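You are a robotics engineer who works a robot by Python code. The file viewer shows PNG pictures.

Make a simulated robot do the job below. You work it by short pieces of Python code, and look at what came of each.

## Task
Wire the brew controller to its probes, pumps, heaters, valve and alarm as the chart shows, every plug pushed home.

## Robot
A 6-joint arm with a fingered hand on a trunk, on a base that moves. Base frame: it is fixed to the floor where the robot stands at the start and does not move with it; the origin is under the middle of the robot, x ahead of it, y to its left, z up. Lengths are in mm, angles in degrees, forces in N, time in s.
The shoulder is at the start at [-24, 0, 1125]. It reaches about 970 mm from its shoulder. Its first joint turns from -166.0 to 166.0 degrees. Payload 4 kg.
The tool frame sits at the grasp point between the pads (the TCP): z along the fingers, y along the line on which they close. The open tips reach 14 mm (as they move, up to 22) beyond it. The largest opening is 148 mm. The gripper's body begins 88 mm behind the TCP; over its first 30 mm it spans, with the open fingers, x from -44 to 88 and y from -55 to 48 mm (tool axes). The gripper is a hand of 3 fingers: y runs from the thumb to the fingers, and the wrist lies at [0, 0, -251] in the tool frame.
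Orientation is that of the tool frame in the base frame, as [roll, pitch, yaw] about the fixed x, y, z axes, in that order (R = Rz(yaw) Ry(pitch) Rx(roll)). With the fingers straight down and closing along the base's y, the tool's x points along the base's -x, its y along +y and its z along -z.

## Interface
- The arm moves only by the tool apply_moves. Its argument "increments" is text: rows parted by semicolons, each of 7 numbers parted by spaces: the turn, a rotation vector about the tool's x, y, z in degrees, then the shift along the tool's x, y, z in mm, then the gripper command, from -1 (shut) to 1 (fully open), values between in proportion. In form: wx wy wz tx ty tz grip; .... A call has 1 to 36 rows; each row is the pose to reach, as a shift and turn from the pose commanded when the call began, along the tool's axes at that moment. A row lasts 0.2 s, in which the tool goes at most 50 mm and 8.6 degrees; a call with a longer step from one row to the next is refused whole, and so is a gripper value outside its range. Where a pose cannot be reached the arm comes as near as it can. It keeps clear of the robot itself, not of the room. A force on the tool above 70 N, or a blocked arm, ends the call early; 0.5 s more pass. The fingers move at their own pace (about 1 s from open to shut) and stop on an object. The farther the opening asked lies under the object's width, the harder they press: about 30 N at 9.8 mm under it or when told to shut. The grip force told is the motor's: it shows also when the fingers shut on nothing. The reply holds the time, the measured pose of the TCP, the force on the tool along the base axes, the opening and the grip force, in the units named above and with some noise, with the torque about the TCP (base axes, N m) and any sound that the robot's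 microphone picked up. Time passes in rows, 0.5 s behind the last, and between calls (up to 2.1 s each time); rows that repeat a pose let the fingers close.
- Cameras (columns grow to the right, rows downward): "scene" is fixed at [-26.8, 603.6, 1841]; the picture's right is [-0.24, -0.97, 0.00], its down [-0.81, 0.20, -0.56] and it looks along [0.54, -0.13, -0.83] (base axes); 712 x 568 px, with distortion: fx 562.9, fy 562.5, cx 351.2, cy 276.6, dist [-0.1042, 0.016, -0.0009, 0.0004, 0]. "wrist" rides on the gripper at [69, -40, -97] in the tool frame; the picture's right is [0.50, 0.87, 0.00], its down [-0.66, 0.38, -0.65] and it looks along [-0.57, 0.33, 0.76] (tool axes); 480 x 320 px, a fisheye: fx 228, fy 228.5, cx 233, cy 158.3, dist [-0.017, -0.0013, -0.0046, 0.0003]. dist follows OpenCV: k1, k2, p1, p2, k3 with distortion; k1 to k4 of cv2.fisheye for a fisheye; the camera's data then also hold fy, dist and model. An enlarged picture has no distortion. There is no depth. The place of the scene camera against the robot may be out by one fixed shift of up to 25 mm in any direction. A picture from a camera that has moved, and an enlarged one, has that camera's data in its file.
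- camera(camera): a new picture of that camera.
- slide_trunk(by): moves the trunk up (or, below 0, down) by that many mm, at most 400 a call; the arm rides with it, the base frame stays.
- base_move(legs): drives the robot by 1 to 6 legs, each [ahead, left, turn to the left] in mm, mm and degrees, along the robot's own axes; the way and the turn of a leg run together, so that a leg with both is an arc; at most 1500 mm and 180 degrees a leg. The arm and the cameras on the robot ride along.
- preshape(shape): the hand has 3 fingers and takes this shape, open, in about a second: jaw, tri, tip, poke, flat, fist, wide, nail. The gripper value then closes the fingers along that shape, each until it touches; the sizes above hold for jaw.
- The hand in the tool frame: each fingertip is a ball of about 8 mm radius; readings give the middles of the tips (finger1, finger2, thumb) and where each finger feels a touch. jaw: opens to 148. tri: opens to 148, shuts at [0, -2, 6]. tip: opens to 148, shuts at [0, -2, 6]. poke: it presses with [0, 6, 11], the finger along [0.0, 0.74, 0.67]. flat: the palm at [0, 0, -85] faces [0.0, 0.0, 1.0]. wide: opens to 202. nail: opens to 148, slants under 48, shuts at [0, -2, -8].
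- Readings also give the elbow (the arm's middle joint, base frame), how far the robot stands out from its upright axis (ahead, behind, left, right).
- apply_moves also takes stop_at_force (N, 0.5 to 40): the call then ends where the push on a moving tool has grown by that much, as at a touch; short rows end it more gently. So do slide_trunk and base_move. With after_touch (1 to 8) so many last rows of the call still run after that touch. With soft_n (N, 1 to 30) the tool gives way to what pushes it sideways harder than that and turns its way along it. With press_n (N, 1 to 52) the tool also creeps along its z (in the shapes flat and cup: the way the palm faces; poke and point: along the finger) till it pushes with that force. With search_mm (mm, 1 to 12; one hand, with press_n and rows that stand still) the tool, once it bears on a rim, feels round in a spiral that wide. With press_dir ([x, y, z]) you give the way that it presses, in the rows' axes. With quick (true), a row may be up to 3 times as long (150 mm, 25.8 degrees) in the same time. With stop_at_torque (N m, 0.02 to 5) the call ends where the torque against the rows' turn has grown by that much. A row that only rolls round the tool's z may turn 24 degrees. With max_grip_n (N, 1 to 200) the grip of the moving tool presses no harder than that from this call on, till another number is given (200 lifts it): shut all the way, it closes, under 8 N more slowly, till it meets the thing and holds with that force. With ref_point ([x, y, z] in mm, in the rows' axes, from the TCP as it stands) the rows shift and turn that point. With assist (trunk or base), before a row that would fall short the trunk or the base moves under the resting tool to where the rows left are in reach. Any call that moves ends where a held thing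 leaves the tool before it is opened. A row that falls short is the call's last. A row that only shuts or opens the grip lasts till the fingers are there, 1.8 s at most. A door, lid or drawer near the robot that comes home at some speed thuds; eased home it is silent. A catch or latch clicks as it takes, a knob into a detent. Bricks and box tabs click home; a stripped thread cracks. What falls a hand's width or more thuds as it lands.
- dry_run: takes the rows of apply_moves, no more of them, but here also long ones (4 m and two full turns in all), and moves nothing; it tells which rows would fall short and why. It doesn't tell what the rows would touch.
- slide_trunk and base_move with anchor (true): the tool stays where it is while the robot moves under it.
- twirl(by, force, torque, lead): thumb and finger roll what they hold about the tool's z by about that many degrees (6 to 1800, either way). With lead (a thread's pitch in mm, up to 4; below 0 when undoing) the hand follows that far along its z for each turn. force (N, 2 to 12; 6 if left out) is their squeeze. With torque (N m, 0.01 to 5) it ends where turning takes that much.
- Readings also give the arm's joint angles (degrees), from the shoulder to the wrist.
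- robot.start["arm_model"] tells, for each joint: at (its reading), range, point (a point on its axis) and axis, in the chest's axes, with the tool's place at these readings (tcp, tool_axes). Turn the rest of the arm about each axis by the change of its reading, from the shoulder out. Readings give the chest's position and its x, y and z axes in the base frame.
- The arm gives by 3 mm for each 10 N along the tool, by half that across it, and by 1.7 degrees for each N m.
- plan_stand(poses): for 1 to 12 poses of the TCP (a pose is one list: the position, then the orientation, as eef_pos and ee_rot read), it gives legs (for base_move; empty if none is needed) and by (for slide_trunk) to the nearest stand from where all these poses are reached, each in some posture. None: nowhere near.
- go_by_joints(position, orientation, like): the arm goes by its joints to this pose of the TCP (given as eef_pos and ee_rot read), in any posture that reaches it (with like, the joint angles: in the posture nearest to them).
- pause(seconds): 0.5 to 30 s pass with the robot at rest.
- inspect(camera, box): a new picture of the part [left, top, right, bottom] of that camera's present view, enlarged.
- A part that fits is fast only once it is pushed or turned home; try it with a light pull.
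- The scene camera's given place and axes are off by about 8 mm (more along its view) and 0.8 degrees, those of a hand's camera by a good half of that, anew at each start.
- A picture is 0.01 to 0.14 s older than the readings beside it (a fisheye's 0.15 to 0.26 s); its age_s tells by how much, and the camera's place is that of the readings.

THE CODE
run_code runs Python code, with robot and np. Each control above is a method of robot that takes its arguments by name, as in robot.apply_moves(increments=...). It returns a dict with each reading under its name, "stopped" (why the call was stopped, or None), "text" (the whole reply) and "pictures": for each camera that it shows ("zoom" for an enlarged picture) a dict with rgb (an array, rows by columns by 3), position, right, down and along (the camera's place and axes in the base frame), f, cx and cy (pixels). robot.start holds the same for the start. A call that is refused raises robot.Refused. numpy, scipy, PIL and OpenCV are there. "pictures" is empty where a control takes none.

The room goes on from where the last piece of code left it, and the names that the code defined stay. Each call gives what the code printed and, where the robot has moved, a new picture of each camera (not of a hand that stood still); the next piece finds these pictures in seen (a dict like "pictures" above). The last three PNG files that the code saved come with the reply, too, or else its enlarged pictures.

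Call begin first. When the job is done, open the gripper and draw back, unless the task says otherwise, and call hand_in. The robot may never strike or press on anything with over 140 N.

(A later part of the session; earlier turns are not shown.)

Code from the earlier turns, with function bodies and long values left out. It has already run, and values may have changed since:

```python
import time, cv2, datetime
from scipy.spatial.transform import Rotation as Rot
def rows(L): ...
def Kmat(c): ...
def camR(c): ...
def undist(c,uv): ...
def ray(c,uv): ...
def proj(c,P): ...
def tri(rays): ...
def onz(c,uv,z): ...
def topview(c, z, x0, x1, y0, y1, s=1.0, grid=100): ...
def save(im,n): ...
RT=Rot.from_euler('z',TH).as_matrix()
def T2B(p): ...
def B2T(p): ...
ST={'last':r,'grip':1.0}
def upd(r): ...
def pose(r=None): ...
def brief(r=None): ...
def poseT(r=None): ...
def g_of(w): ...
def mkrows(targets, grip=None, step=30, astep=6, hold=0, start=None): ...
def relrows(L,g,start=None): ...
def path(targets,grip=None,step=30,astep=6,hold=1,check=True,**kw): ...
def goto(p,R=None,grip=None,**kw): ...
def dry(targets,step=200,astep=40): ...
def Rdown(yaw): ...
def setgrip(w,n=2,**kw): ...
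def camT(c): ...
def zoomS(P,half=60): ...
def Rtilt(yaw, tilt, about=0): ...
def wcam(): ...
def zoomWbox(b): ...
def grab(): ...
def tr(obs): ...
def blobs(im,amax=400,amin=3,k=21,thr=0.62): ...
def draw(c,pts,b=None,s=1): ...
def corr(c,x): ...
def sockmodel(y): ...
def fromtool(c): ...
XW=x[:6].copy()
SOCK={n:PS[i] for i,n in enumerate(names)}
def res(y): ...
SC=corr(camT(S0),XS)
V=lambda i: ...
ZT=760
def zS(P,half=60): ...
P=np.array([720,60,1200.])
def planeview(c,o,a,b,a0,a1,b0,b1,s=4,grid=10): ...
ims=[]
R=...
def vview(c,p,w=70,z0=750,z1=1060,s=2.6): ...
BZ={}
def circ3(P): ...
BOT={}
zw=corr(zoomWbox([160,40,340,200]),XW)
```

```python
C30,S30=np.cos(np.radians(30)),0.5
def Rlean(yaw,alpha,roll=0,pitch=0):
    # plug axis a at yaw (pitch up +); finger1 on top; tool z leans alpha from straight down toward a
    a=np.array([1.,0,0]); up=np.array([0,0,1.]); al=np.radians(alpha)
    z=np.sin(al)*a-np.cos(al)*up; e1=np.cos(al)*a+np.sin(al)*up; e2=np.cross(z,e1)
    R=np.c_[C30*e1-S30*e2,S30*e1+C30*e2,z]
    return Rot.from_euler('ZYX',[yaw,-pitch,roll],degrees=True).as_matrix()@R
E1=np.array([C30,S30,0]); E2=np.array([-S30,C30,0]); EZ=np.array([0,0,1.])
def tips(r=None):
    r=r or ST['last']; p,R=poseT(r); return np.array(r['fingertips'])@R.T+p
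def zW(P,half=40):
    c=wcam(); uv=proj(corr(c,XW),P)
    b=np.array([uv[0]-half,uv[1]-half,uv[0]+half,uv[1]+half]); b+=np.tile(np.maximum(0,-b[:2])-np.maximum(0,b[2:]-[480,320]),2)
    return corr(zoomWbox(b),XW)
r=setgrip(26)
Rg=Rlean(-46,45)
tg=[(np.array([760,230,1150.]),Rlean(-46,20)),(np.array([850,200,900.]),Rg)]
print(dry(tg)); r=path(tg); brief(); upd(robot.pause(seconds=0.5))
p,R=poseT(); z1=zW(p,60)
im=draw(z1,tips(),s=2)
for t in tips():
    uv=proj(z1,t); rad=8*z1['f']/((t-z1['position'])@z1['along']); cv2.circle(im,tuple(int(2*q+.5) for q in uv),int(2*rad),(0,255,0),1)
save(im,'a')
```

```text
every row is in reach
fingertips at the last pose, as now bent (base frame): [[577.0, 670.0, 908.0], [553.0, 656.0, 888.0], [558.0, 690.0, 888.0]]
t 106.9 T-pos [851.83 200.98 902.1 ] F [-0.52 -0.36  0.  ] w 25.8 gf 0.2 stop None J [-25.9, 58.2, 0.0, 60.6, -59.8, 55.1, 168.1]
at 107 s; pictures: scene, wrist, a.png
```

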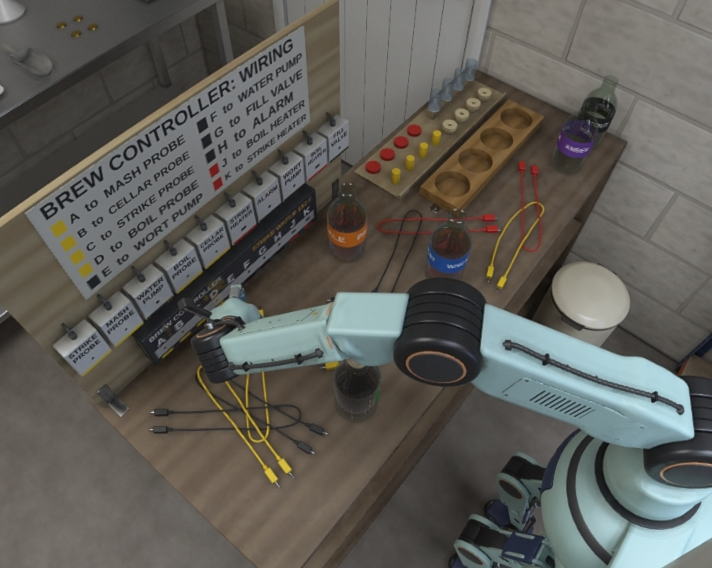

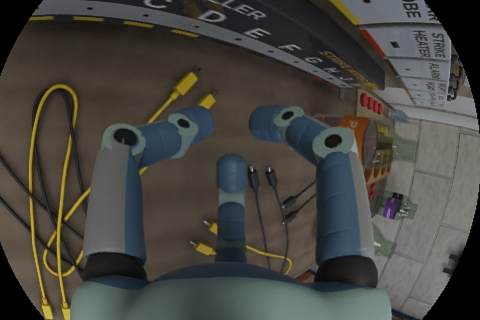

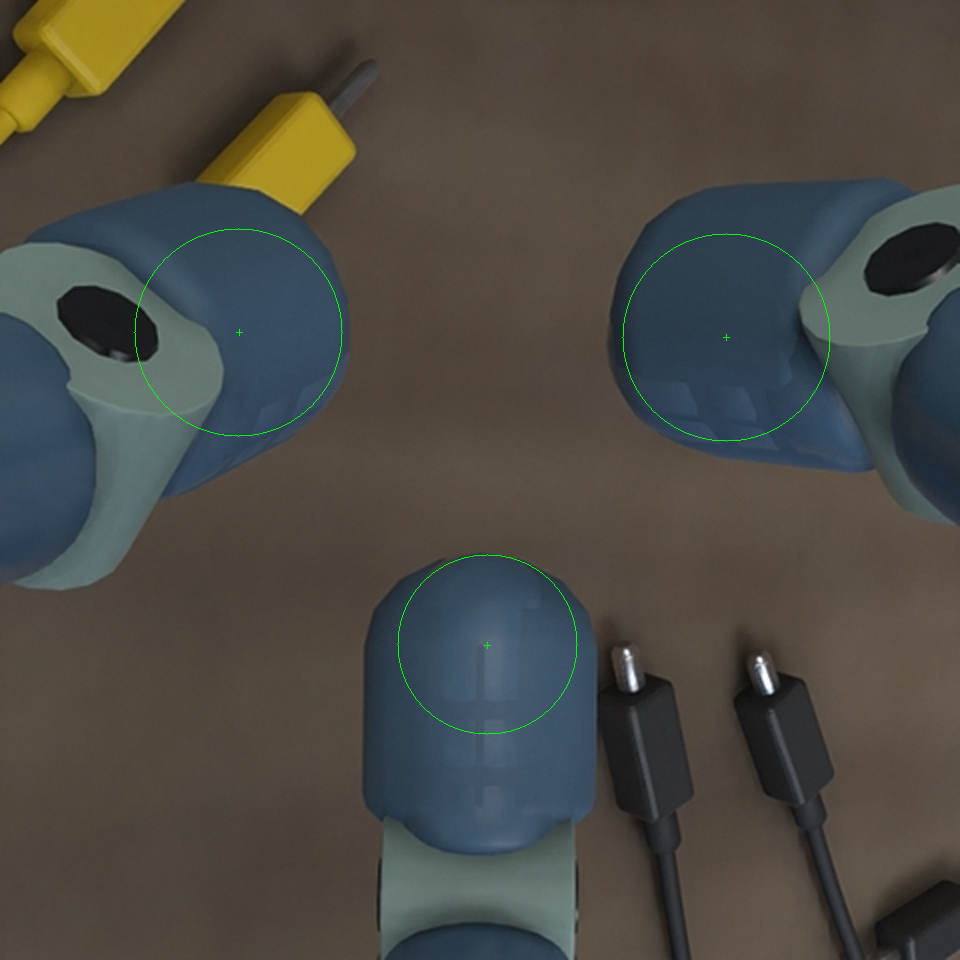

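```python
AM=robot.start['arm_model']; JI=[0,1,3,4,5,6]
Q0=np.array(AM['at']); AP=np.array(AM['point']); AX=np.array(AM['axis']); RNG=np.array(AM['range'])
TCP0=np.array(AM['tcp']); TA0=np.array(AM['tool_axes']).T
U_,_,V_=np.linalg.svd(TA0); TA0=U_@V_
def chest(r=None):
    r=r or ST['last']; M=np.array(r['chest axes']).T; U,_,Vt=np.linalg.svd(M)
    return B2T(r['chest position']),RT.T@(U@Vt)
def rod(ax,t):
    K=np.array([[0,-ax[2],ax[1]],[ax[2],0,-ax[0]],[-ax[1],ax[0],0]]); return np.eye(3)+np.sin(t)*K+(1-np.cos(t))*K@K
def fk(q,ch):
    t,R=ch; R=R.copy(); t=t.copy(); fr={}
    for j in JI:
        a=AX[j]/np.linalg.norm(AX[j]); fr[j]=(R@AP[j]+t,R@a)
        Rj=rod(a,np.radians(q[j]-Q0[j])); t=t+R@(AP[j]-Rj@AP[j]); R=R@Rj
    return R@TCP0+t,R@TA0,fr
def ik(p,R,q,ch,n=30):
    q=np.array(q,float)
    for _ in range(n):
        pp,RR,fr=fk(q,ch); e=np.r_[p-pp,200*Rot.from_matrix(R@RR.T).as_rotvec()]
        if np.linalg.norm(e)<0.2: break
        J=np.array([np.r_[np.cross(fr[j][1],pp-fr[j][0]),200*fr[j][1]] for j in JI]).T
        dq=np.linalg.solve(J.T@J+25*np.eye(6),J.T@e); dq*=min(1,0.3/np.abs(dq).max())
        q[JI]+=np.degrees(dq); q=np.clip(q,RNG[:,0],RNG[:,1])
    return q,np.linalg.norm(e)
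def handspheres(w):
    rt=8+w/2; S=[]
    for ph in (30,150,270):
        e=np.array([np.cos(np.radians(ph)),np.sin(np.radians(ph)),0])
        pts=[(rt,6),(29.5+(rt-18)*0.9,-13.5),(50+(rt-18)*0.4,-41),(38,-93)]
        for (r0,z0),(r1,z1) in zip(pts[:-1],pts[1:]):
            for s in np.linspace(0,1,4)[:-1]: S.append(list(e*(r0+s*(r1-r0))+EZ*(z0+s*(z1-z0)))+[8 if (s==0 and z0==6) else 10])
    for ph in range(30,390,60): S.append([32*np.cos(np.radians(ph)),32*np.sin(np.radians(ph)),-103,17])
    S+=[[0,0,-125,42],[0,0,-160,34],[0,0,-200,42],[0,0,-251,52],[74,-43,-112,22],[60,-35,-135,12],[78,-45,-130,15]]
    return np.array(S,float)
def armspheres(q,ch):
    pp,RR,fr=fk(q,ch); S=[]
    sh,el,fa,wr=fr[1][0],fr[3][0],fr[4][0],fr[5][0]
    for s in np.linspace(0,1,7): S.append(list(sh+s*(el-sh))+[62])
    S.append(list(el)+[80])
    for s in np.linspace(-0.3,0.9,8): S.append(list(fa+s*(wr-fa))+[52-10*max(s,0)])
    return np.array(S)
BOTS={'lager':[597.9,161.2,ZT,1035],'pale':[855.4,-126,ZT,964],'wheat':[637.6,-209,ZT,967],'amber':[585,-735,ZT,1000],'stout':[570,-880,ZT,1000]}
HOME={k:list(v) for k,v in BOTS.items()}
def dcyl(S,c,r,z0,z1):
    a=np.linalg.norm(S[:,:2]-c,axis=1)-r; b=np.maximum(z0-S[:,2],S[:,2]-z1)
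    return np.hypot(np.maximum(a,0),np.maximum(b,0))+np.minimum(np.maximum(a,b),0)-S[:,3]
def dbox(S,lo,hi):
    d=np.maximum(np.array(lo)-S[:,:3],S[:,:3]-np.array(hi)); return np.linalg.norm(np.maximum(d,0),axis=1)+np.minimum(d.max(1),0)-S[:,3]
BOXES={'table':([480,-940,600],[1040,515,ZT]),'board':([987,-265,ZT],[1010,515,1300]),'ctrl':([949,-125,805],[990,370,887]),'mods':([949,-247,943],[990,492,1022]),'modcab':([958,-230,1020],[990,475,1050]),'rack':([700,-850,ZT],[828,-375,795]),'tray':([850,-890,ZT],[1015,-335,830]),'airl':([940,-890,ZT],[1015,-630,880])}
PLUGGED=[]
def clearance(S,skip=()):
    out={}
    for n,(u,v,z0,z1) in BOTS.items():
        if n in skip: continue
        out[n]=min(dcyl(S,np.array([u,v]),44,z0,z0+160).min(),dcyl(S,np.array([u,v]),24,z0,z1).min())
    for n,(lo,hi) in BOXES.items():
        if n not in skip: out[n]=dbox(S,lo,hi).min()
    for n in PLUGGED:
        if n not in skip: s=SOCK[n]; out['p'+n]=dbox(S,s+[-40,-8,-7],s+[0,8,7]).min()
    return out
def simulate(targets,w=None,skip=(),q=None,ch=None,start=None,step=25,astep=6):
    ch=ch or chest(); q=np.array(ST['last']['joint angles']) if q is None else q
    w=ST['last']['grip_width'] if w is None else w
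    L,_=mkrows(targets,None,step,astep,start=start); H=handspheres(w); best={}; emax=0; jump=0; marg=999
    for p,R in L:
        q2,e=ik(p,R,q,ch); jump=max(jump,np.abs(q2-q).max()); q=q2; emax=max(emax,e)
        marg=min(marg,np.minimum(q-RNG[:,0],RNG[:,1]-q)[JI].min())
        S=np.vstack([np.c_[H[:,:3]@R.T+p,H[:,3]],armspheres(q,ch)])
        for k,v in clearance(S,skip).items(): best[k]=min(best.get(k,1e9),v)
    return dict(q=q,err=emax,jump=jump,marg=marg,clear=best)
def simtxt(s,lim=40): return 'q %s err %.1f jump %.0f marg %.0f clear %s'%(s['q'].round(0),s['err'],s['jump'],s['marg'],{k:round(float(v)) for k,v in s['clear'].items() if v<lim})
pp,RR,fr=fk(np.array(ST['last']['joint angles']),chest()); p,R=poseT()
print(pp-p,Rot.from_matrix(RR@R.T).as_rotvec(degrees=True),fr[3][0],B2T(ST['last']['elbow']))
print(simtxt(simulate([(p,R)]),200))
print(simtxt(simulate([(np.array([905,165,775.]),Rg)]),60))
for n in 'ADFK':
    print(n,simtxt(simulate([(np.array([860,SOCK[n][1],1000]),Rlean(0,55)),(SOCK[n]+[-23,0,12],Rlean(0,55))]),60))
```

```text
[-1.82 -0.14 -1.39] [-0.1  -0.07 -0.07] [ 457.79  187.05 1248.29] [ 455.22  190.04 1248.8 ]
q [-26.  58.   0.  60. -60.  55. 167.] err 0.0 jump 1 marg 5 clear {'lager': 108, 'table': 122, 'board': 94, 'ctrl': 78, 'mods': 56, 'modcab': 65}
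q [-21.  83.   0.  29. -56.  55. 158.] err 0.1 jump 9 marg 5 clear {'lager': -9, 'table': -5, 'board': 41, 'ctrl': 3, 'mods': 23}
A q [ -26.   68.    0.   56. -100.   24.  172.] err 15.0 jump 5 marg 0 clear {'board': 37, 'ctrl': -1, 'mods': 29}
D q [ -14.   60.    0.   74. -140.   20.  172.] err 127.9 jump 14 marg 0 clear {'lager': 3, 'board': 37, 'ctrl': -1, 'mods': 30}
F q [  -6.   58.    0.   79. -164.   20.  172.] err 194.3 jump 24 marg 0 clear {'lager': 32, 'board': 37, 'ctrl': -1, 'mods': 30}
K q [ 13.  59.   0.  76. -33. -20.  86.] err 188.0 jump 118 marg 0 clear {'lager': 45, 'pale': -47, 'board': 38, 'ctrl': 0, 'mods': 30}
at 107 s; pictures: none, as the robot has not moved
```

```python
def curq(): return np.array(ST['last']['joint angles'],float)
def qmarg(q): return np.minimum(q-RNG[:,0],RNG[:,1]-q)[JI].min()
def ikall(p,R,ch=None,q0=None):
    ch=ch or chest(); q0=curq() if q0 is None else q0; sols=[]
    w=p-251*R[:,2]; l=ch[1].T@(w-ch[0]); j1=-np.degrees(np.arctan2(l[1],l[0]-30))
    for j4 in (0,-100,100):
        for j5 in (50,-40):
            for j6 in (-110,0,110):
                q,e=ik(p,R,[j1,40,0,70,j4,j5,j6],ch,40)
                if e<0.5 and not any(np.abs(q-s).max()<2 for s in sols): sols.append(q)
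        if len(sols)>=2: break
    sols.sort(key=lambda q:np.abs(q-q0).sum()+ (300 if qmarg(q)<8 else 0))
    return sols
def jpath(qs,ch=None,q0=None,step=30,astep=6.5):
    ch=ch or chest(); qa=curq() if q0 is None else q0; Q=[]
    for qb in qs:
        F=[fk(qa+(qb-qa)*s,ch)[:2] for s in np.linspace(0,1,13)]
        dm=max(max(np.linalg.norm(F[i+1][0]-F[i][0])/step,np.degrees(Rot.from_matrix(F[i][1].T@F[i+1][1]).magnitude())/astep) for i in range(12))*12
        n=max(1,int(np.ceil(max(dm,np.abs(qb-qa).max()/9))))
        Q+=[qa+(qb-qa)*i/n for i in range(1,n+1)]; qa=qb
    return Q
def jclear(Q,w=None,skip=(),ch=None):
    ch=ch or chest(); H=handspheres(ST['last']['grip_width'] if w is None else w); best={}
    for q in Q:
        p,R,_=fk(q,ch); S=np.vstack([np.c_[H[:,:3]@R.T+p,H[:,3]],armspheres(q,ch)])
        for k,v in clearance(S,skip).items(): best[k]=min(best.get(k,1e9),v)
    return best
def runL(L,g=None,**kw):
    g=ST['grip'] if g is None else g; ST['grip']=g
    while L:
        n=min(len(L),24); chn,L=L[:n],L[n:]
        r=upd(robot.apply_moves(increments=relrows(chn,g),**kw))
        if r['stopped']: print('STOPPED:',r['stopped']); return False
        if np.linalg.norm(poseT()[0]-chn[-1][0])>12: print('SHORT by',poseT()[0]-chn[-1][0]); return False
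    return True
def jmove(p,R,q=None,via=(),minclear=15,skip=(),step=30,w=None):
    p=np.array(p,float); ch=chest()
    if q is None:
        sols=ikall(p,R); assert sols,'no ik'; q=sols[0]
    Q=jpath(list(via)+[q],step=step); c=jclear(Q,skip=skip,w=w); bad={k:round(float(v)) for k,v in c.items() if v<minclear}
    assert not bad,('too close',bad,q)
    p0,R0=poseT(); f0,G0,_=fk(curq(),ch); dp=p0-f0; dr=Rot.from_matrix(R0@G0.T).as_rotvec(); L=[]
    for i,qq in enumerate(Q):
        s=1-(i+1)/len(Q); a,B,_=fk(qq,ch); L.append((a+dp*s,Rot.from_rotvec(dr*s).as_matrix()@B))
    ok=runL(L+[L[-1]]); assert ok,'move failed'
    if np.abs(curq()-q).max()>15: print('posture differs',curq(),q)
    return ST['last']
def lmove(p,R=None,minclear=5,skip=(),w=None,**kw):
    p=np.array(p,float); R=poseT()[1] if R is None else R
    s=simulate([(p,R)],skip=skip,w=w); bad={k:round(float(v)) for k,v in s['clear'].items() if v<minclear}
    assert not bad and s['err']<3,('lmove refused',bad,simtxt(s))
    return path([(p,R)],**kw)
lmove([820,200,1130]); 
jmove([720,-330,1130],Rdown(0)); brief(); upd(robot.pause(seconds=0.5))
zr=zW([765,-480,790],60); zs=zS([765,-500,790],60)
save(np.hstack([cv2.resize(zr['rgb'],(720,720)),cv2.resize(zs['rgb'],(898,720))]),'a'); print(zs['rgb'].shape)
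```

```text
Traceback (most recent call last):
  File "code25", line 55, in <module>
    jmove([720,-330,1130],Rdown(0)); brief(); upd(robot.pause(seconds=0.5))
    ~~~~~^^^^^^^^^^^^^^^^^^^^^^^^^^
  File "code25", line 40, in jmove
    sols=ikall(p,R); assert sols,'no ik'; q=sols[0]
                            ^^^^
AssertionError: no ik
at 109 s; pictures: scene, wrist
```

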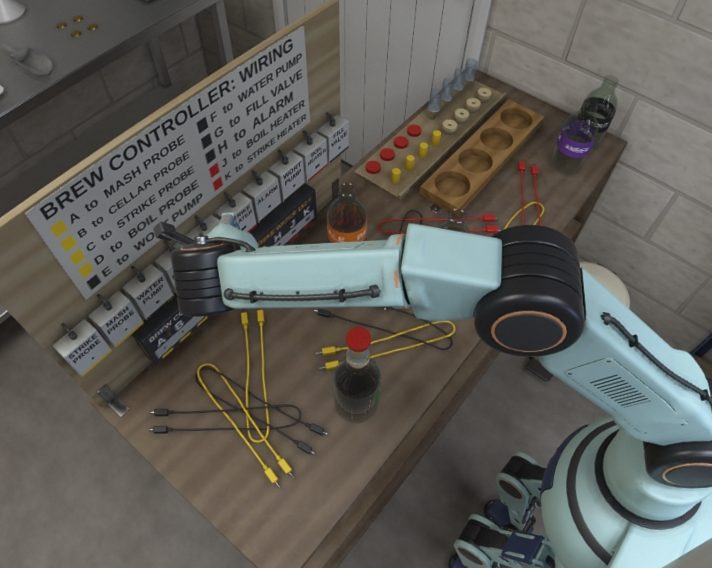

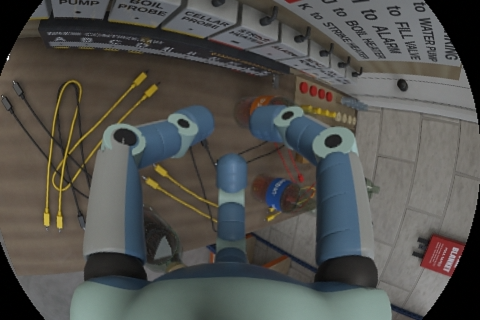

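```python
jmove([620,0,1150],Rdown(0)); brief()
print(ST['last']['stands out'],B2T(np.r_[ST['last']['robot x, y, heading'][:2],0]))
for n,uv,z in [('pedal',(540,372),15),('binbaseR',(590,362),0),('binbaseL',(527,335),0),('shelfleg',(640,453),0),('shelf2',(680,370),100),('wheelfront',(452,562),100),('wheelR',(490,508),100)]: print(n,onz(SC,uv,z))
print(robot.plan_stand(poses=[list(T2B([765,-445,1000]))+[180,0,127],list(T2B([598,161,1000]))+[180,0,127]])['text'])
zs=zS([765,-500,790],60); save(zs['rgb'],'a')
```

```text
t 113.9 T-pos [ 621.     -1.58 1148.6 ] F [-1.12 -0.65  0.1 ] w 25.8 gf 0.1 stop None J [5.4, 9.4, 0.0, 91.5, 0.9, 71.3, -5.8]
[509.0, 278.0, 336.0, 260.0] [159.01  39.12   0.  ]
pedal [ 333.86 -568.57   15.  ]
binbaseR [ 206.28 -728.33    0.  ]
binbaseL [ 445.44 -680.47   -0.  ]
shelfleg [ -84.31 -526.4     0.  ]
shelf2 [ -56.89 -833.9   100.  ]
wheelfront [239.57 161.55 100.  ]
wheelR [234.48 -33.01 100.  ]
legs: [[0.0, -225.0, 0.0], [0.0, 0.0, 30.0]]
by: 0.0
at 114 s; pictures: scene, wrist, a.png
```

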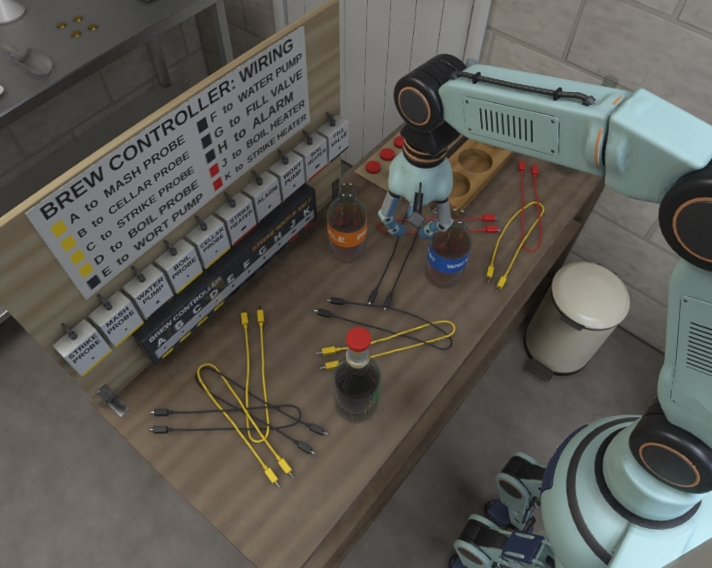

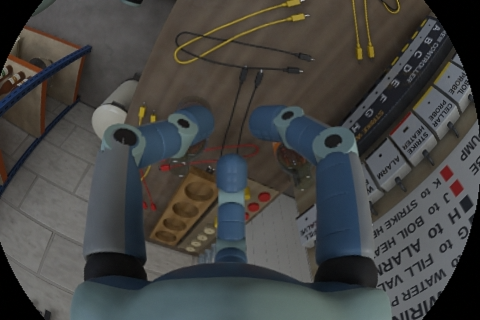

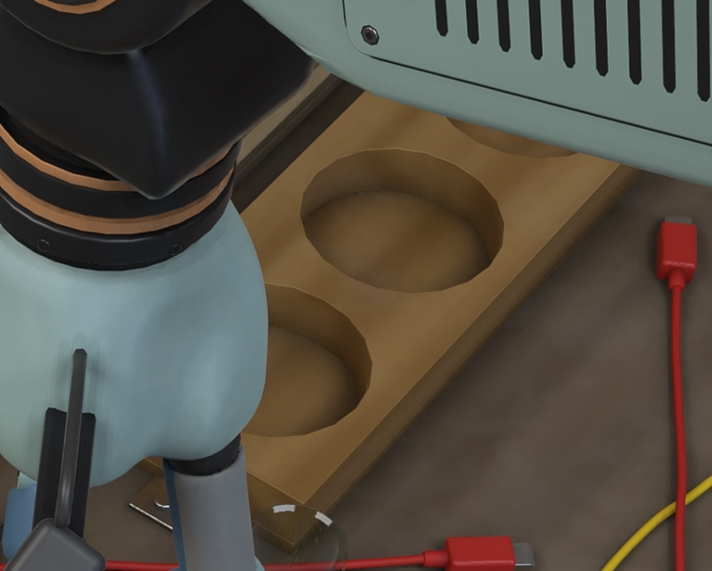

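```python
def jgo(q,**kw):
    q=np.array(q,float); p,R,_=fk(q,chest()); return jmove(p,R,q=q,**kw)
jgo([60,-10,0,105,0,75,0]); brief(); print(ST['last']['stands out'])
zs=zS([765,-500,790],65); save(zs['rgb'],'a')
```

```text
t 117.6 T-pos [ 331.98 -274.84 1236.1 ] F [-0.38  0.66 -0.8 ] w 25.8 gf 0.1 stop None J [60.1, -10.3, 0.0, 105.3, 0.0, 75.0, 0.3]
[260.0, 278.0, 336.0, 367.0]
at 118 s; pictures: scene, wrist, a.png
```

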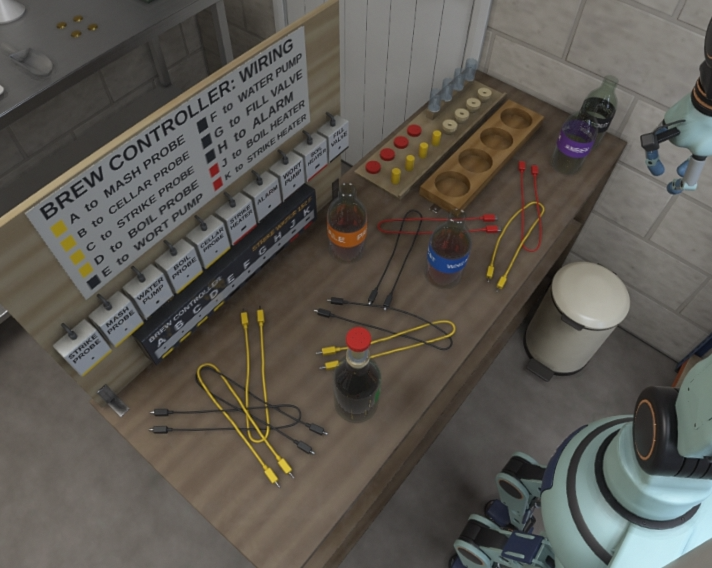

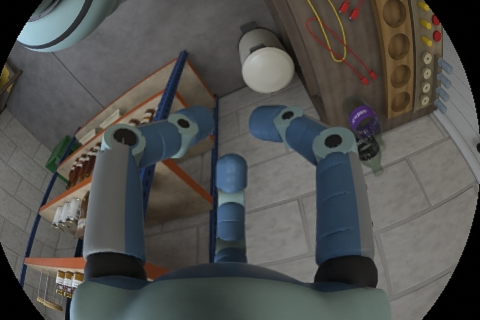

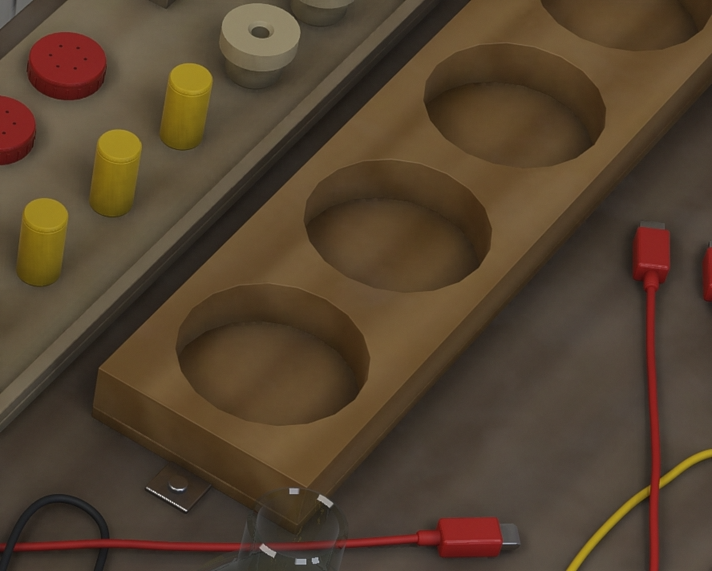

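```python
b=onz(zs,(94,411),ZT); T,e=tri([ray(zs,(100,369)),(b,np.array([0,0,1.]))]); print(b,T,e); zr_=T[2]
for pts in ([(177,350),(262,283),(370,362),(285,425),(205,298),(345,312),(345,405),(205,395)],[(304,220),(385,159),(492,232),(415,292)]):
    print(circ3(onz(zs,np.array(pts),zr_)))
o=onz(zs,(262,283),zr_); print(tri([ray(zs,(258,322)),(o,np.array([0,0,1.]))]))
print(onz(zs,(306,487),zr_),onz(zs,(297,531),ZT))
```

```text
[ 821.14 -377.29  760.  ] [ 821.25 -377.23  788.86] [0.13, 0.13]
(array([ 764.11, -438.  ]), np.float64(45.292666494935325))
(array([ 763.62, -547.96]), np.float64(45.67908133829486))
(array([ 792.26, -472.99,  762.88]), [1.01, 1.01])
[ 706.45 -376.64  788.86] [ 705.05 -375.53  760.  ]
at 118 s; pictures: none, as the robot has not moved
```

```python
def basepos(r=None):
    r=r or ST['last']; b=r['robot x, y, heading']; return np.r_[B2T([b[0],b[1],0])[:2],b[2]-37.2]
def basego(u,v,h=0,**kw):
    b=basepos(); a=np.radians(b[2]); d=np.array([u-b[0],v-b[1]]); d=np.array([[np.cos(a),np.sin(a)],[-np.sin(a),np.cos(a)]])@d
    dh=h-b[2] if abs(h-b[2])>1.0 else 0
    r=upd(robot.base_move(legs=[[float(d[0]),float(d[1]),float(dh)]],**kw)); print('base',basepos(),r['stopped']); return r
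jmove([600,0,1160],Rdown(0))
basego(190,-220); brief()
setgrip(80)
print([s.round(0) for s in ikall(np.array([598,161,1100.]),Rdown(0))],[s.round(0) for s in ikall(np.array([764,-548,1000.]),Rdown(0))])
jmove([598,161,1100],Rdown(0)); brief(); upd(robot.pause(seconds=0.5))
z1=zW([598,161,960],75); L=BOTS['lager']
save(draw(z1,[[L[0],L[1],z] for z in (ZT,930,947,962,1034)],s=2),'a')
```

```text
base [ 185.12 -221.87    0.1 ] None
t 124.1 T-pos [ 630.67 -257.12 1157.7 ] F [ 0.4 -0.3 -0.5] w 25.8 gf 0.1 stop None J [5.3, 6.4, 0.0, 93.9, 0.7, 72.4, -5.4]
[array([-43.,  27.,   0.,  75.,  -5.,  73.,  45.])] [array([ 30.,  51.,   0.,  45.,   4.,  77., -30.])]
t 129.2 T-pos [ 596.12  161.81 1101.5 ] F [ 0.41 -0.94  0.6 ] w 79.7 gf 0.0 stop None J [-43.6, 27.0, 0.0, 74.9, -5.5, 72.6, 45.2]
at 130 s; pictures: scene, wrist, a.png
```

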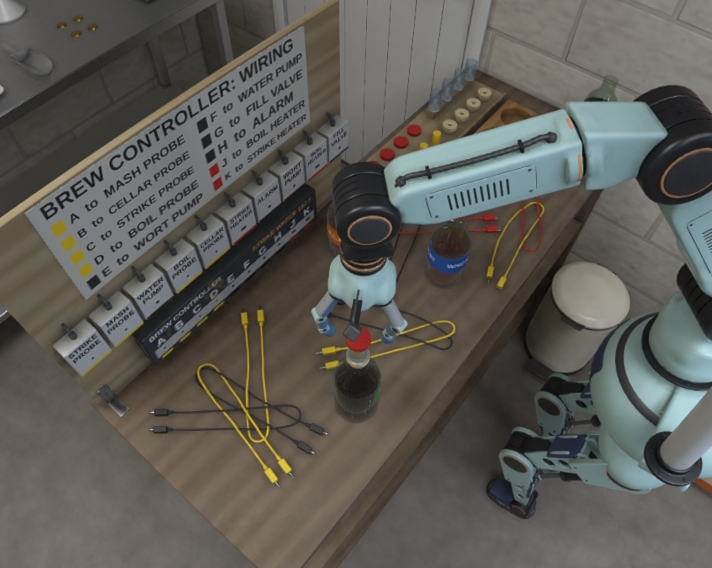

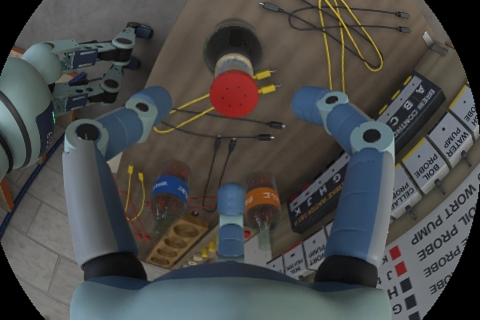

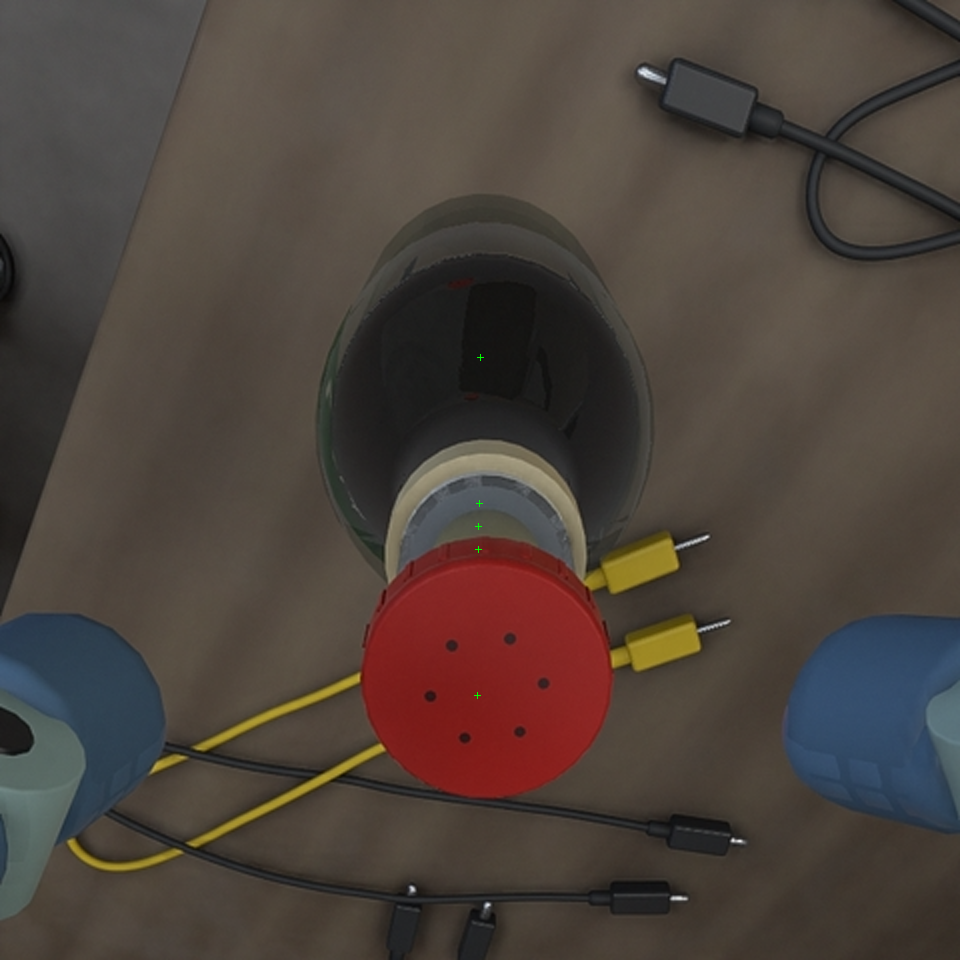

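```python
c=onz(z1,(486/2-.25,690/2-.25),1034); print(c, tri([ray(z1,(243,345)),ray(BZ['lager'],(228+130,113))]))
lmove([c[0],c[1],1060],Rdown(0),skip=['lager'])
r=lmove([c[0],c[1],953],Rdown(0),skip=['lager'],stop_at_force=4,step=12); brief(); upd(robot.pause(seconds=0.5))
z1=zW([c[0],c[1],950],60); zs=zS([c[0],c[1],950],50)
save(np.hstack([draw(z1,[[c[0],c[1],z] for z in (930,947,962)])[:,:],cv2.resize(zs['rgb'],(600,480))]),'a')
```

```text
[ 598.75  162.65 1034.  ] (array([ 599.6 ,  160.41, 1029.95]), [0.64, 0.64])
t 135.1 T-pos [601.08 164.7  952.2 ] F [ 0.16 -0.62  0.3 ] w 79.7 gf 0.0 stop None J [-42.2, 36.4, 0.0, 84.3, -6.3, 53.8, 45.7]
at 136 s; pictures: scene, wrist, a.png
```

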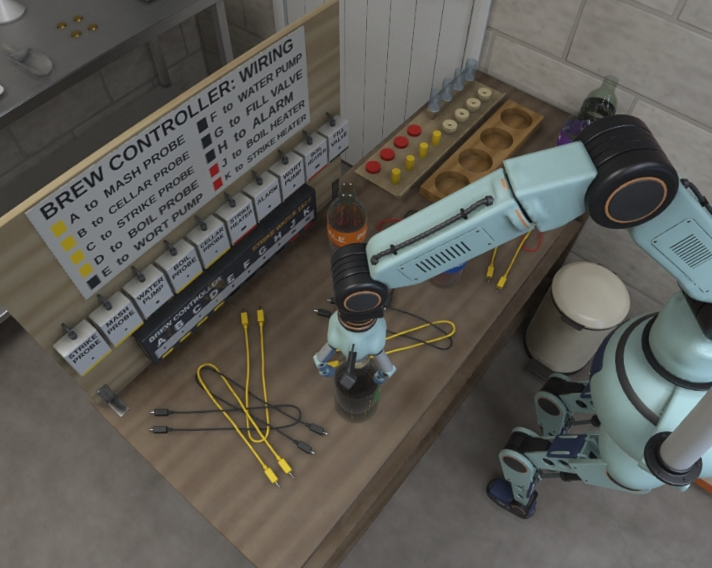

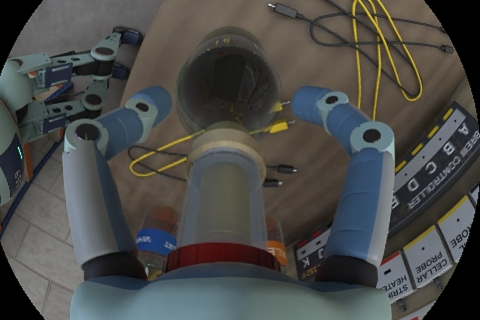

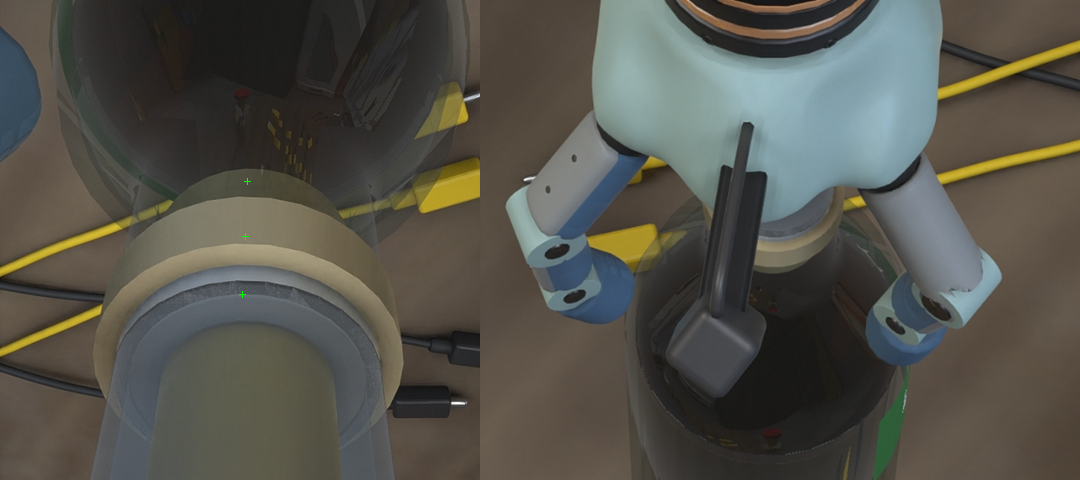

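```python
def oncyl(cam,uv,c,r):
    o,d=ray(cam,uv); a=d[:2]@d[:2]; b=2*d[:2]@(o[:2]-c[:2]); cc=(o[:2]-c[:2])@(o[:2]-c[:2])-r*r
    return o+d*(-b-np.sqrt(b*b-4*a*cc))/(2*a)
cc=np.array([599.3,163.5])
print(oncyl(z1,(252,197),cc,20),oncyl(z1,(252,245),cc,20))
for uv in [(95,350),(403,350),(122,240),(378,240)]:
    o,d=ray(z1,uv); n=np.array([d[1],-d[0]]);n/=np.linalg.norm(n); print(uv,(o[:2]-cc)@n)
def nudge(dp,R=None,n=2,**kw):
    p,R0=poseT(); return path([(p+np.array(dp,float),R0 if R is None else R)],hold=n-1,check=False,**kw)
def settle(p,R=None,tol=0.6,it=3):
    for _ in range(it):
        pp,RR=poseT(); R=RR if R is None else R
        if np.linalg.norm(pp-p)<tol and np.degrees(Rot.from_matrix(RR.T@R).magnitude())<0.5: break
        path([(np.array(p,float),R)],hold=1,check=False)
settle(np.r_[cc,950.5],Rdown(0)); brief()
```

```text
[590.05 181.23 967.36] [590.26 181.34 977.97]
(95, 350) 19.713953456106495
(403, 350) -21.175384134569406
(122, 240) 19.640176576575314
(378, 240) -20.22004701237353
t 137.1 T-pos [598.63 162.79 950.4 ] F [ 0.74 -0.18  2.1 ] w 79.7 gf 0.0 stop None J [-42.2, 36.3, 0.0, 85.0, -6.3, 53.2, 45.8]
at 137 s; pictures: scene, wrist
```

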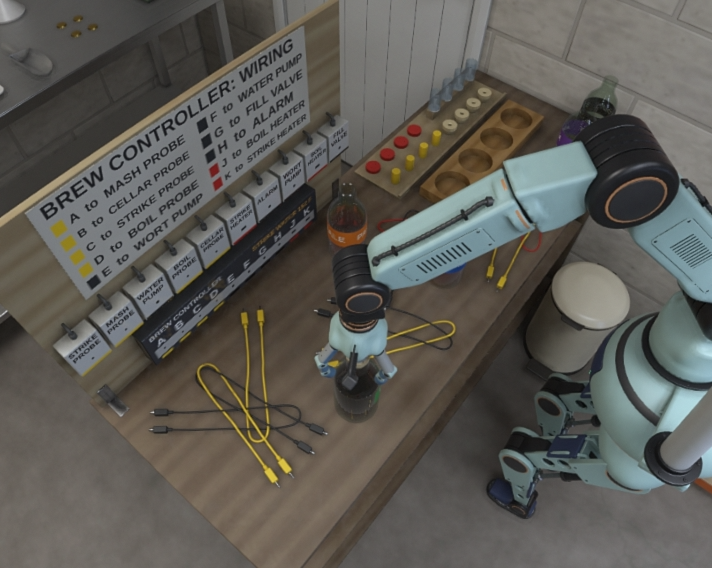

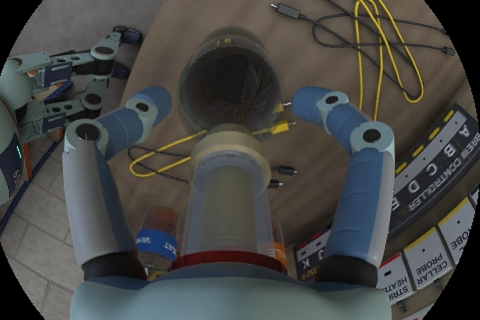

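```python
nudge([0.4,0.4,5]); brief()
setgrip(50); r=setgrip(0,4); brief(); print(r['text'])
GRAB={'lager':poseT()}
nudge([0,0,15],step=5); r=upd(robot.pause(seconds=1)); brief(); print(r['fingertips'],r['torque'])
```

```text
t 137.8 T-pos [600.3  162.02 954.3 ] F [0.32 0.26 0.4 ] w 79.7 gf 0.1 stop None J [-42.1, 36.0, 0.0, 84.6, -6.2, 53.9, 45.7]
t 141.1 T-pos [599.85 163.75 955.1 ] F [0.23 0.   0.15] w 35.9 gf 21.0 stop None J [-42.1, 36.1, 0.0, 84.6, -6.2, 53.8, 45.6]
t: 141.1
eef_pos: [378.8, 493.1, 955.1]
ee_rot: [-179.9, -0.1, 127.2]
ft_force: [0.8, -1.0, -0.1]
mean force: [0.18, 0.14, 0.15]
torque: [0.0, 0.04, 0.03]
grip_width: 35.9
grip_force: 21.0
shape: tip
fingertips: [[20.3, 12.1, 5.6], [-16.0, 9.8, 4.7], [0.7, -26.3, 5.2]]
touch: [[16.6, 9.6, 5.3], [-13.2, 6.7, 5.0], [0.3, -22.3, 4.8]]
joint angles: [-42.1, 36.1, 0.0, 84.6, -6.2, 53.8, 45.6]
elbow: [337.2, 192.1, 1376.4]
joints allow a turn about the tool's z of: [120.0, -210.0]
trunk travel left (down, up): [-275.0, 42.0]
robot x, y, heading: [281.8, -65.0, 37.3]
stands out: [470.0, 278.0, 475.0, 260.0]
chest position: [240.7, -92.7, 1129.3]
chest axes: [[0.788, 0.6012, -0.1324], [-0.6066, 0.795, 0.0], [0.1053, 0.0803, 0.9912]]
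t 143.2 T-pos [599.9  164.47 969.2 ] F [  0.     0.05 -10.77] w 35.5 gf 30.0 stop None J [-42.3, 35.0, 0.0, 84.0, -6.2, 55.5, 45.7]
[[19.0, 12.1, 5.0], [-16.0, 9.8, 4.7], [0.7, -26.3, 5.2]] [0.03, -0.04, 0.01]
at 143 s; pictures: scene, wrist
```

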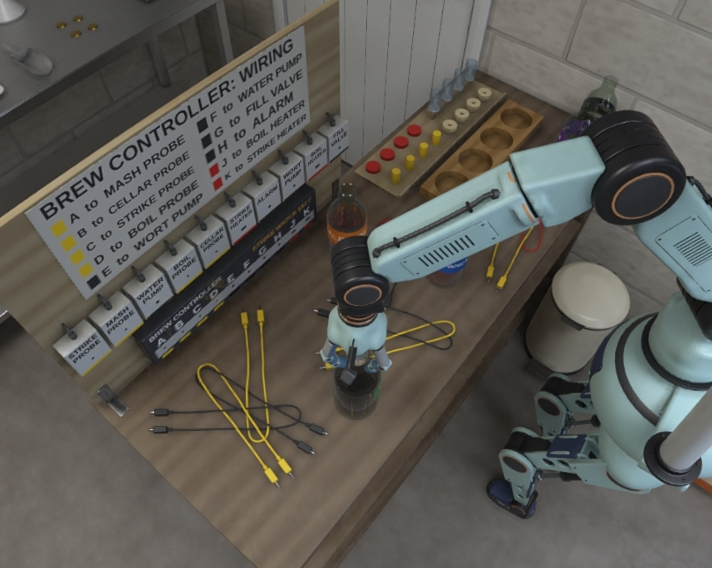

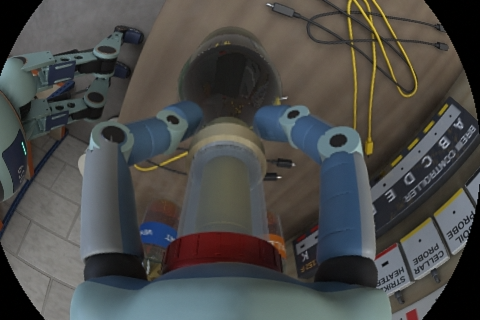

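```python
R0=Rdown(0); zc=1007
tg=[(np.array(p,float),R0) for p in ([600,164,zc],[522,-100,zc],[522,-300,zc],[700,-520,zc],[764,-548,zc])]
print(simtxt(simulate(tg,skip=['lager'])))
path(tg,step=16); r=upd(robot.pause(seconds=1)); brief(); print(r['fingertips'],r['torque'])
z1=zW([764,-548,800],45); zs=zS([764,-548,810],42)
an=np.linspace(0,2*np.pi,16,endpoint=False); ring=lambda c,r,z:np.c_[c[0]+r*np.cos(an),c[1]+r*np.sin(an),np.full(16,z)]
save(np.hstack([draw(z1,ring([763.6,-548],45.5,789),s=1.5),cv2.resize(draw(zs,ring([763.6,-548],45.5,789)),(900,720))]),'a')
```

```text
q [ 30.  51.   0.  44.   4.  78. -30.] err 0.1 jump 11 marg 18 clear {}
t 157.2 T-pos [ 764.16 -550.15 1006.8 ] F [ -0.07   0.15 -10.41] w 36.4 gf 30.2 stop None J [30.0, 50.5, 0.0, 45.6, 3.8, 77.1, -30.5]
[[19.3, 10.0, 5.1], [-15.9, 8.8, 5.2], [-0.2, -27.7, 5.1]] [-0.01, -0.02, 0.02]
at 157 s; pictures: scene, wrist, a.png
```

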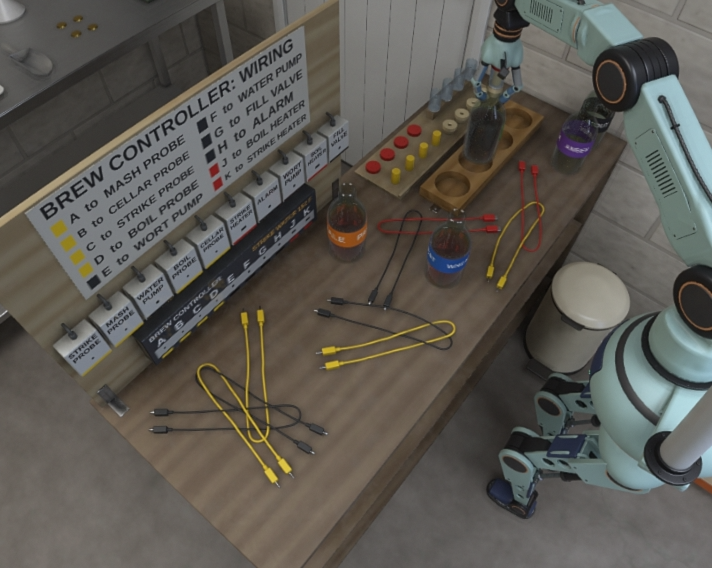

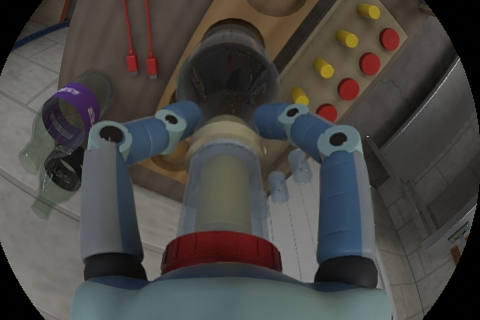

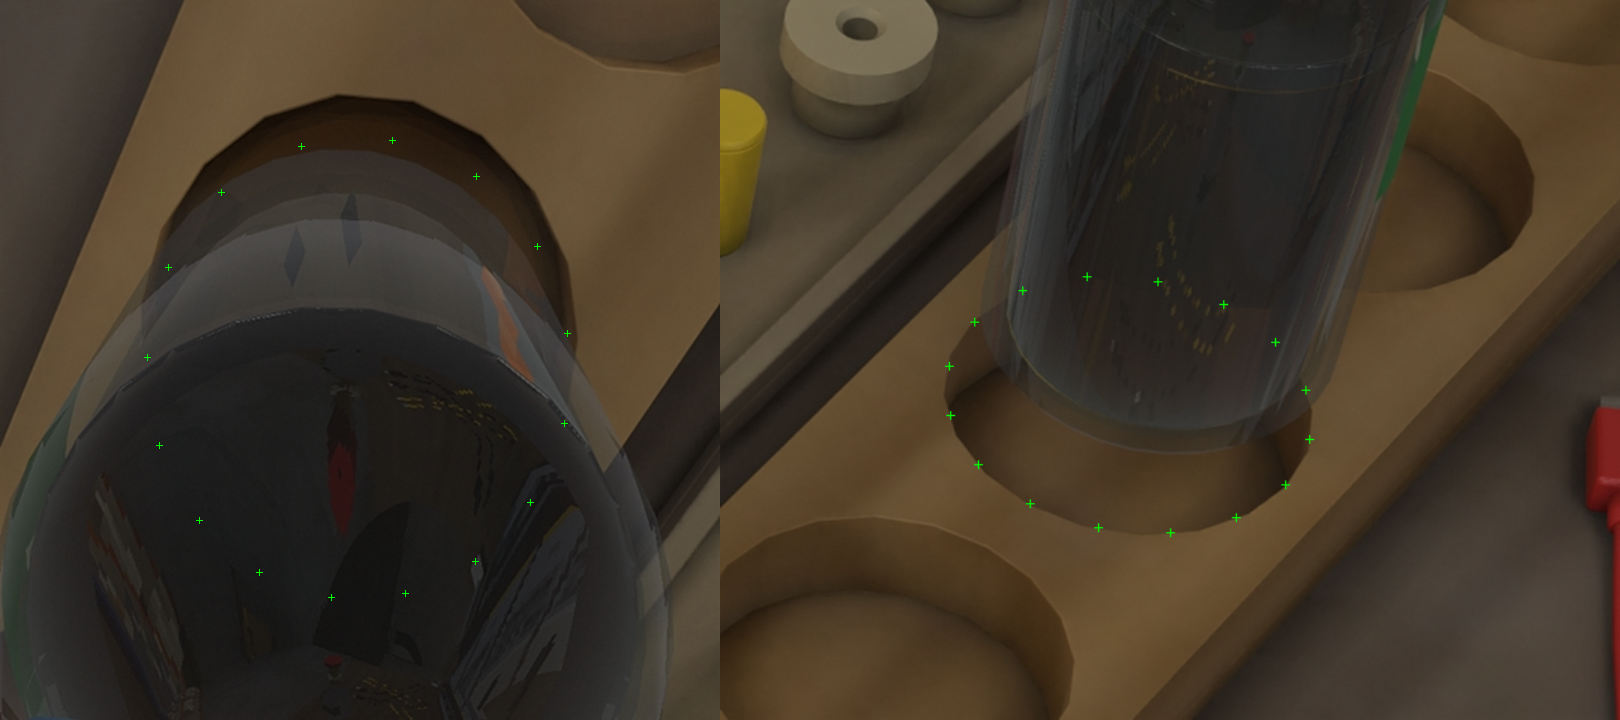

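```python
sp=lambda pts:(np.array(pts,float)-[720,0])*712/900
print('scene: bottle base',circ3(onz(zs,sp([(984,310),(1030,392),(1100,438),(1180,454),(1270,438),(1325,400)]),811.5)))
print('wrist: rim',circ3(onz(z1,np.array([(160,232),(204,164),(265,116),(338,95),(414,101),(482,134),(536,190),(569,265),(577,345)])/1.5,789)))
print('wrist: bottle base',circ3(onz(z1,np.array([(175,240),(222,190),(280,160),(340,149),(410,160),(470,192),(520,250)])/1.5,811.5)))
```

```text
scene: bottle base (array([ 761.77, -554.61]), np.float64(44.32976243131636))
wrist: rim (array([ 760.71, -542.65]), np.float64(46.479097261969166))
wrist: bottle base (array([ 759.81, -546.43]), np.float64(42.7836435093385))
at 157 s; pictures: none, as the robot has not moved
```

```python
p,R=poseT(); settle(p+[1.3,5,-16]); brief()
p,R=poseT(); r=path([(p+[0,0,-45],R)],step=4,stop_at_force=6,check=False); upd(robot.pause(seconds=0.6)); brief(); print(ST['last']['torque'])
zs=zS([764,-548,810],42); save(draw(zs,ring([763.6,-548],45.5,789)),'a')
```

```text
t 159.4 T-pos [ 764.23 -545.93  991.1 ] F [  0.12   0.66 -10.  ] w 36.1 gf 29.6 stop None J [29.5, 51.0, 0.0, 47.1, 3.8, 75.1, -30.2]
STOPPED: stopped in row 4: the force on the tool changed by as much as was asked; the commanded pose now lies on the row's line, as far along as the tool got
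t 161.3 T-pos [ 765.31 -546.    986.9 ] F [  0.27   0.25 -10.73] w 36.1 gf 29.7 stop None J [29.5, 51.4, 0.0, 47.2, 3.8, 74.5, -30.1]
[0.01, -0.06, 0.01]
at 161 s; pictures: scene, wrist, a.png
```

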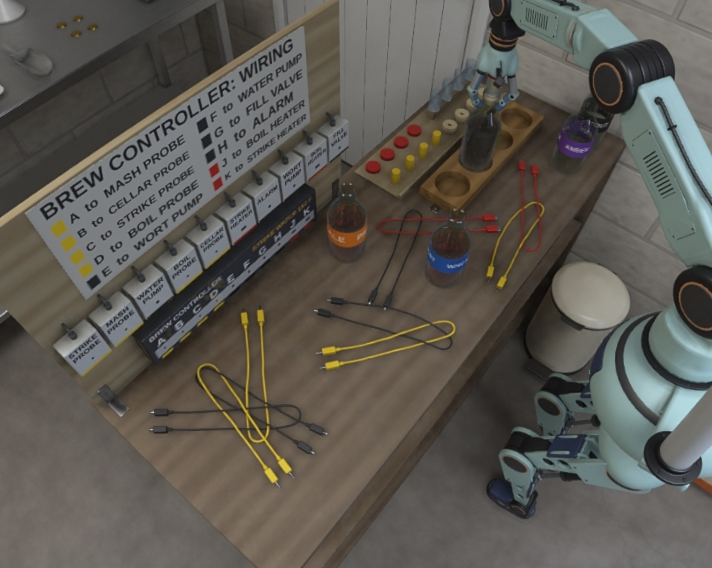

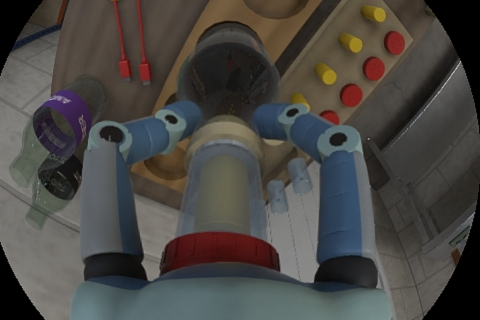

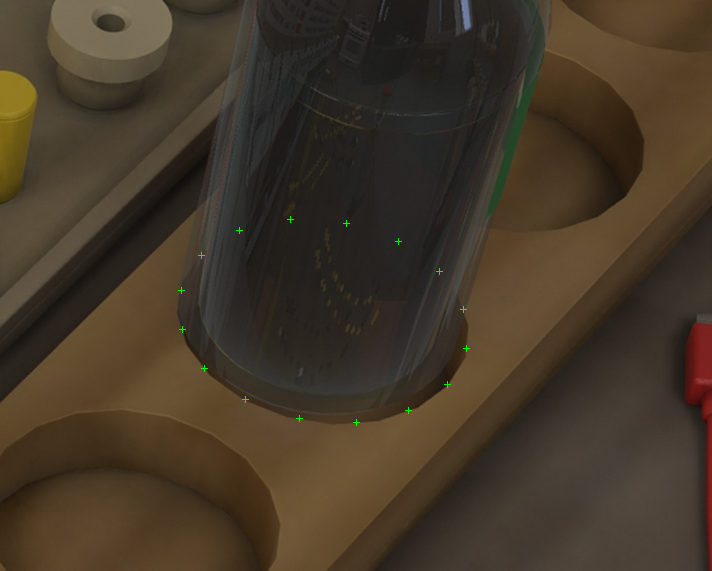

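```python
z1=zW([755,-530,790],36); zs=zS([764,-548,795],30)
save(np.hstack([cv2.resize(z1['rgb'],(720,720)),cv2.resize(zs['rgb'],(900,720))]),'a')
```

```text
at 161 s; pictures: a.png
```

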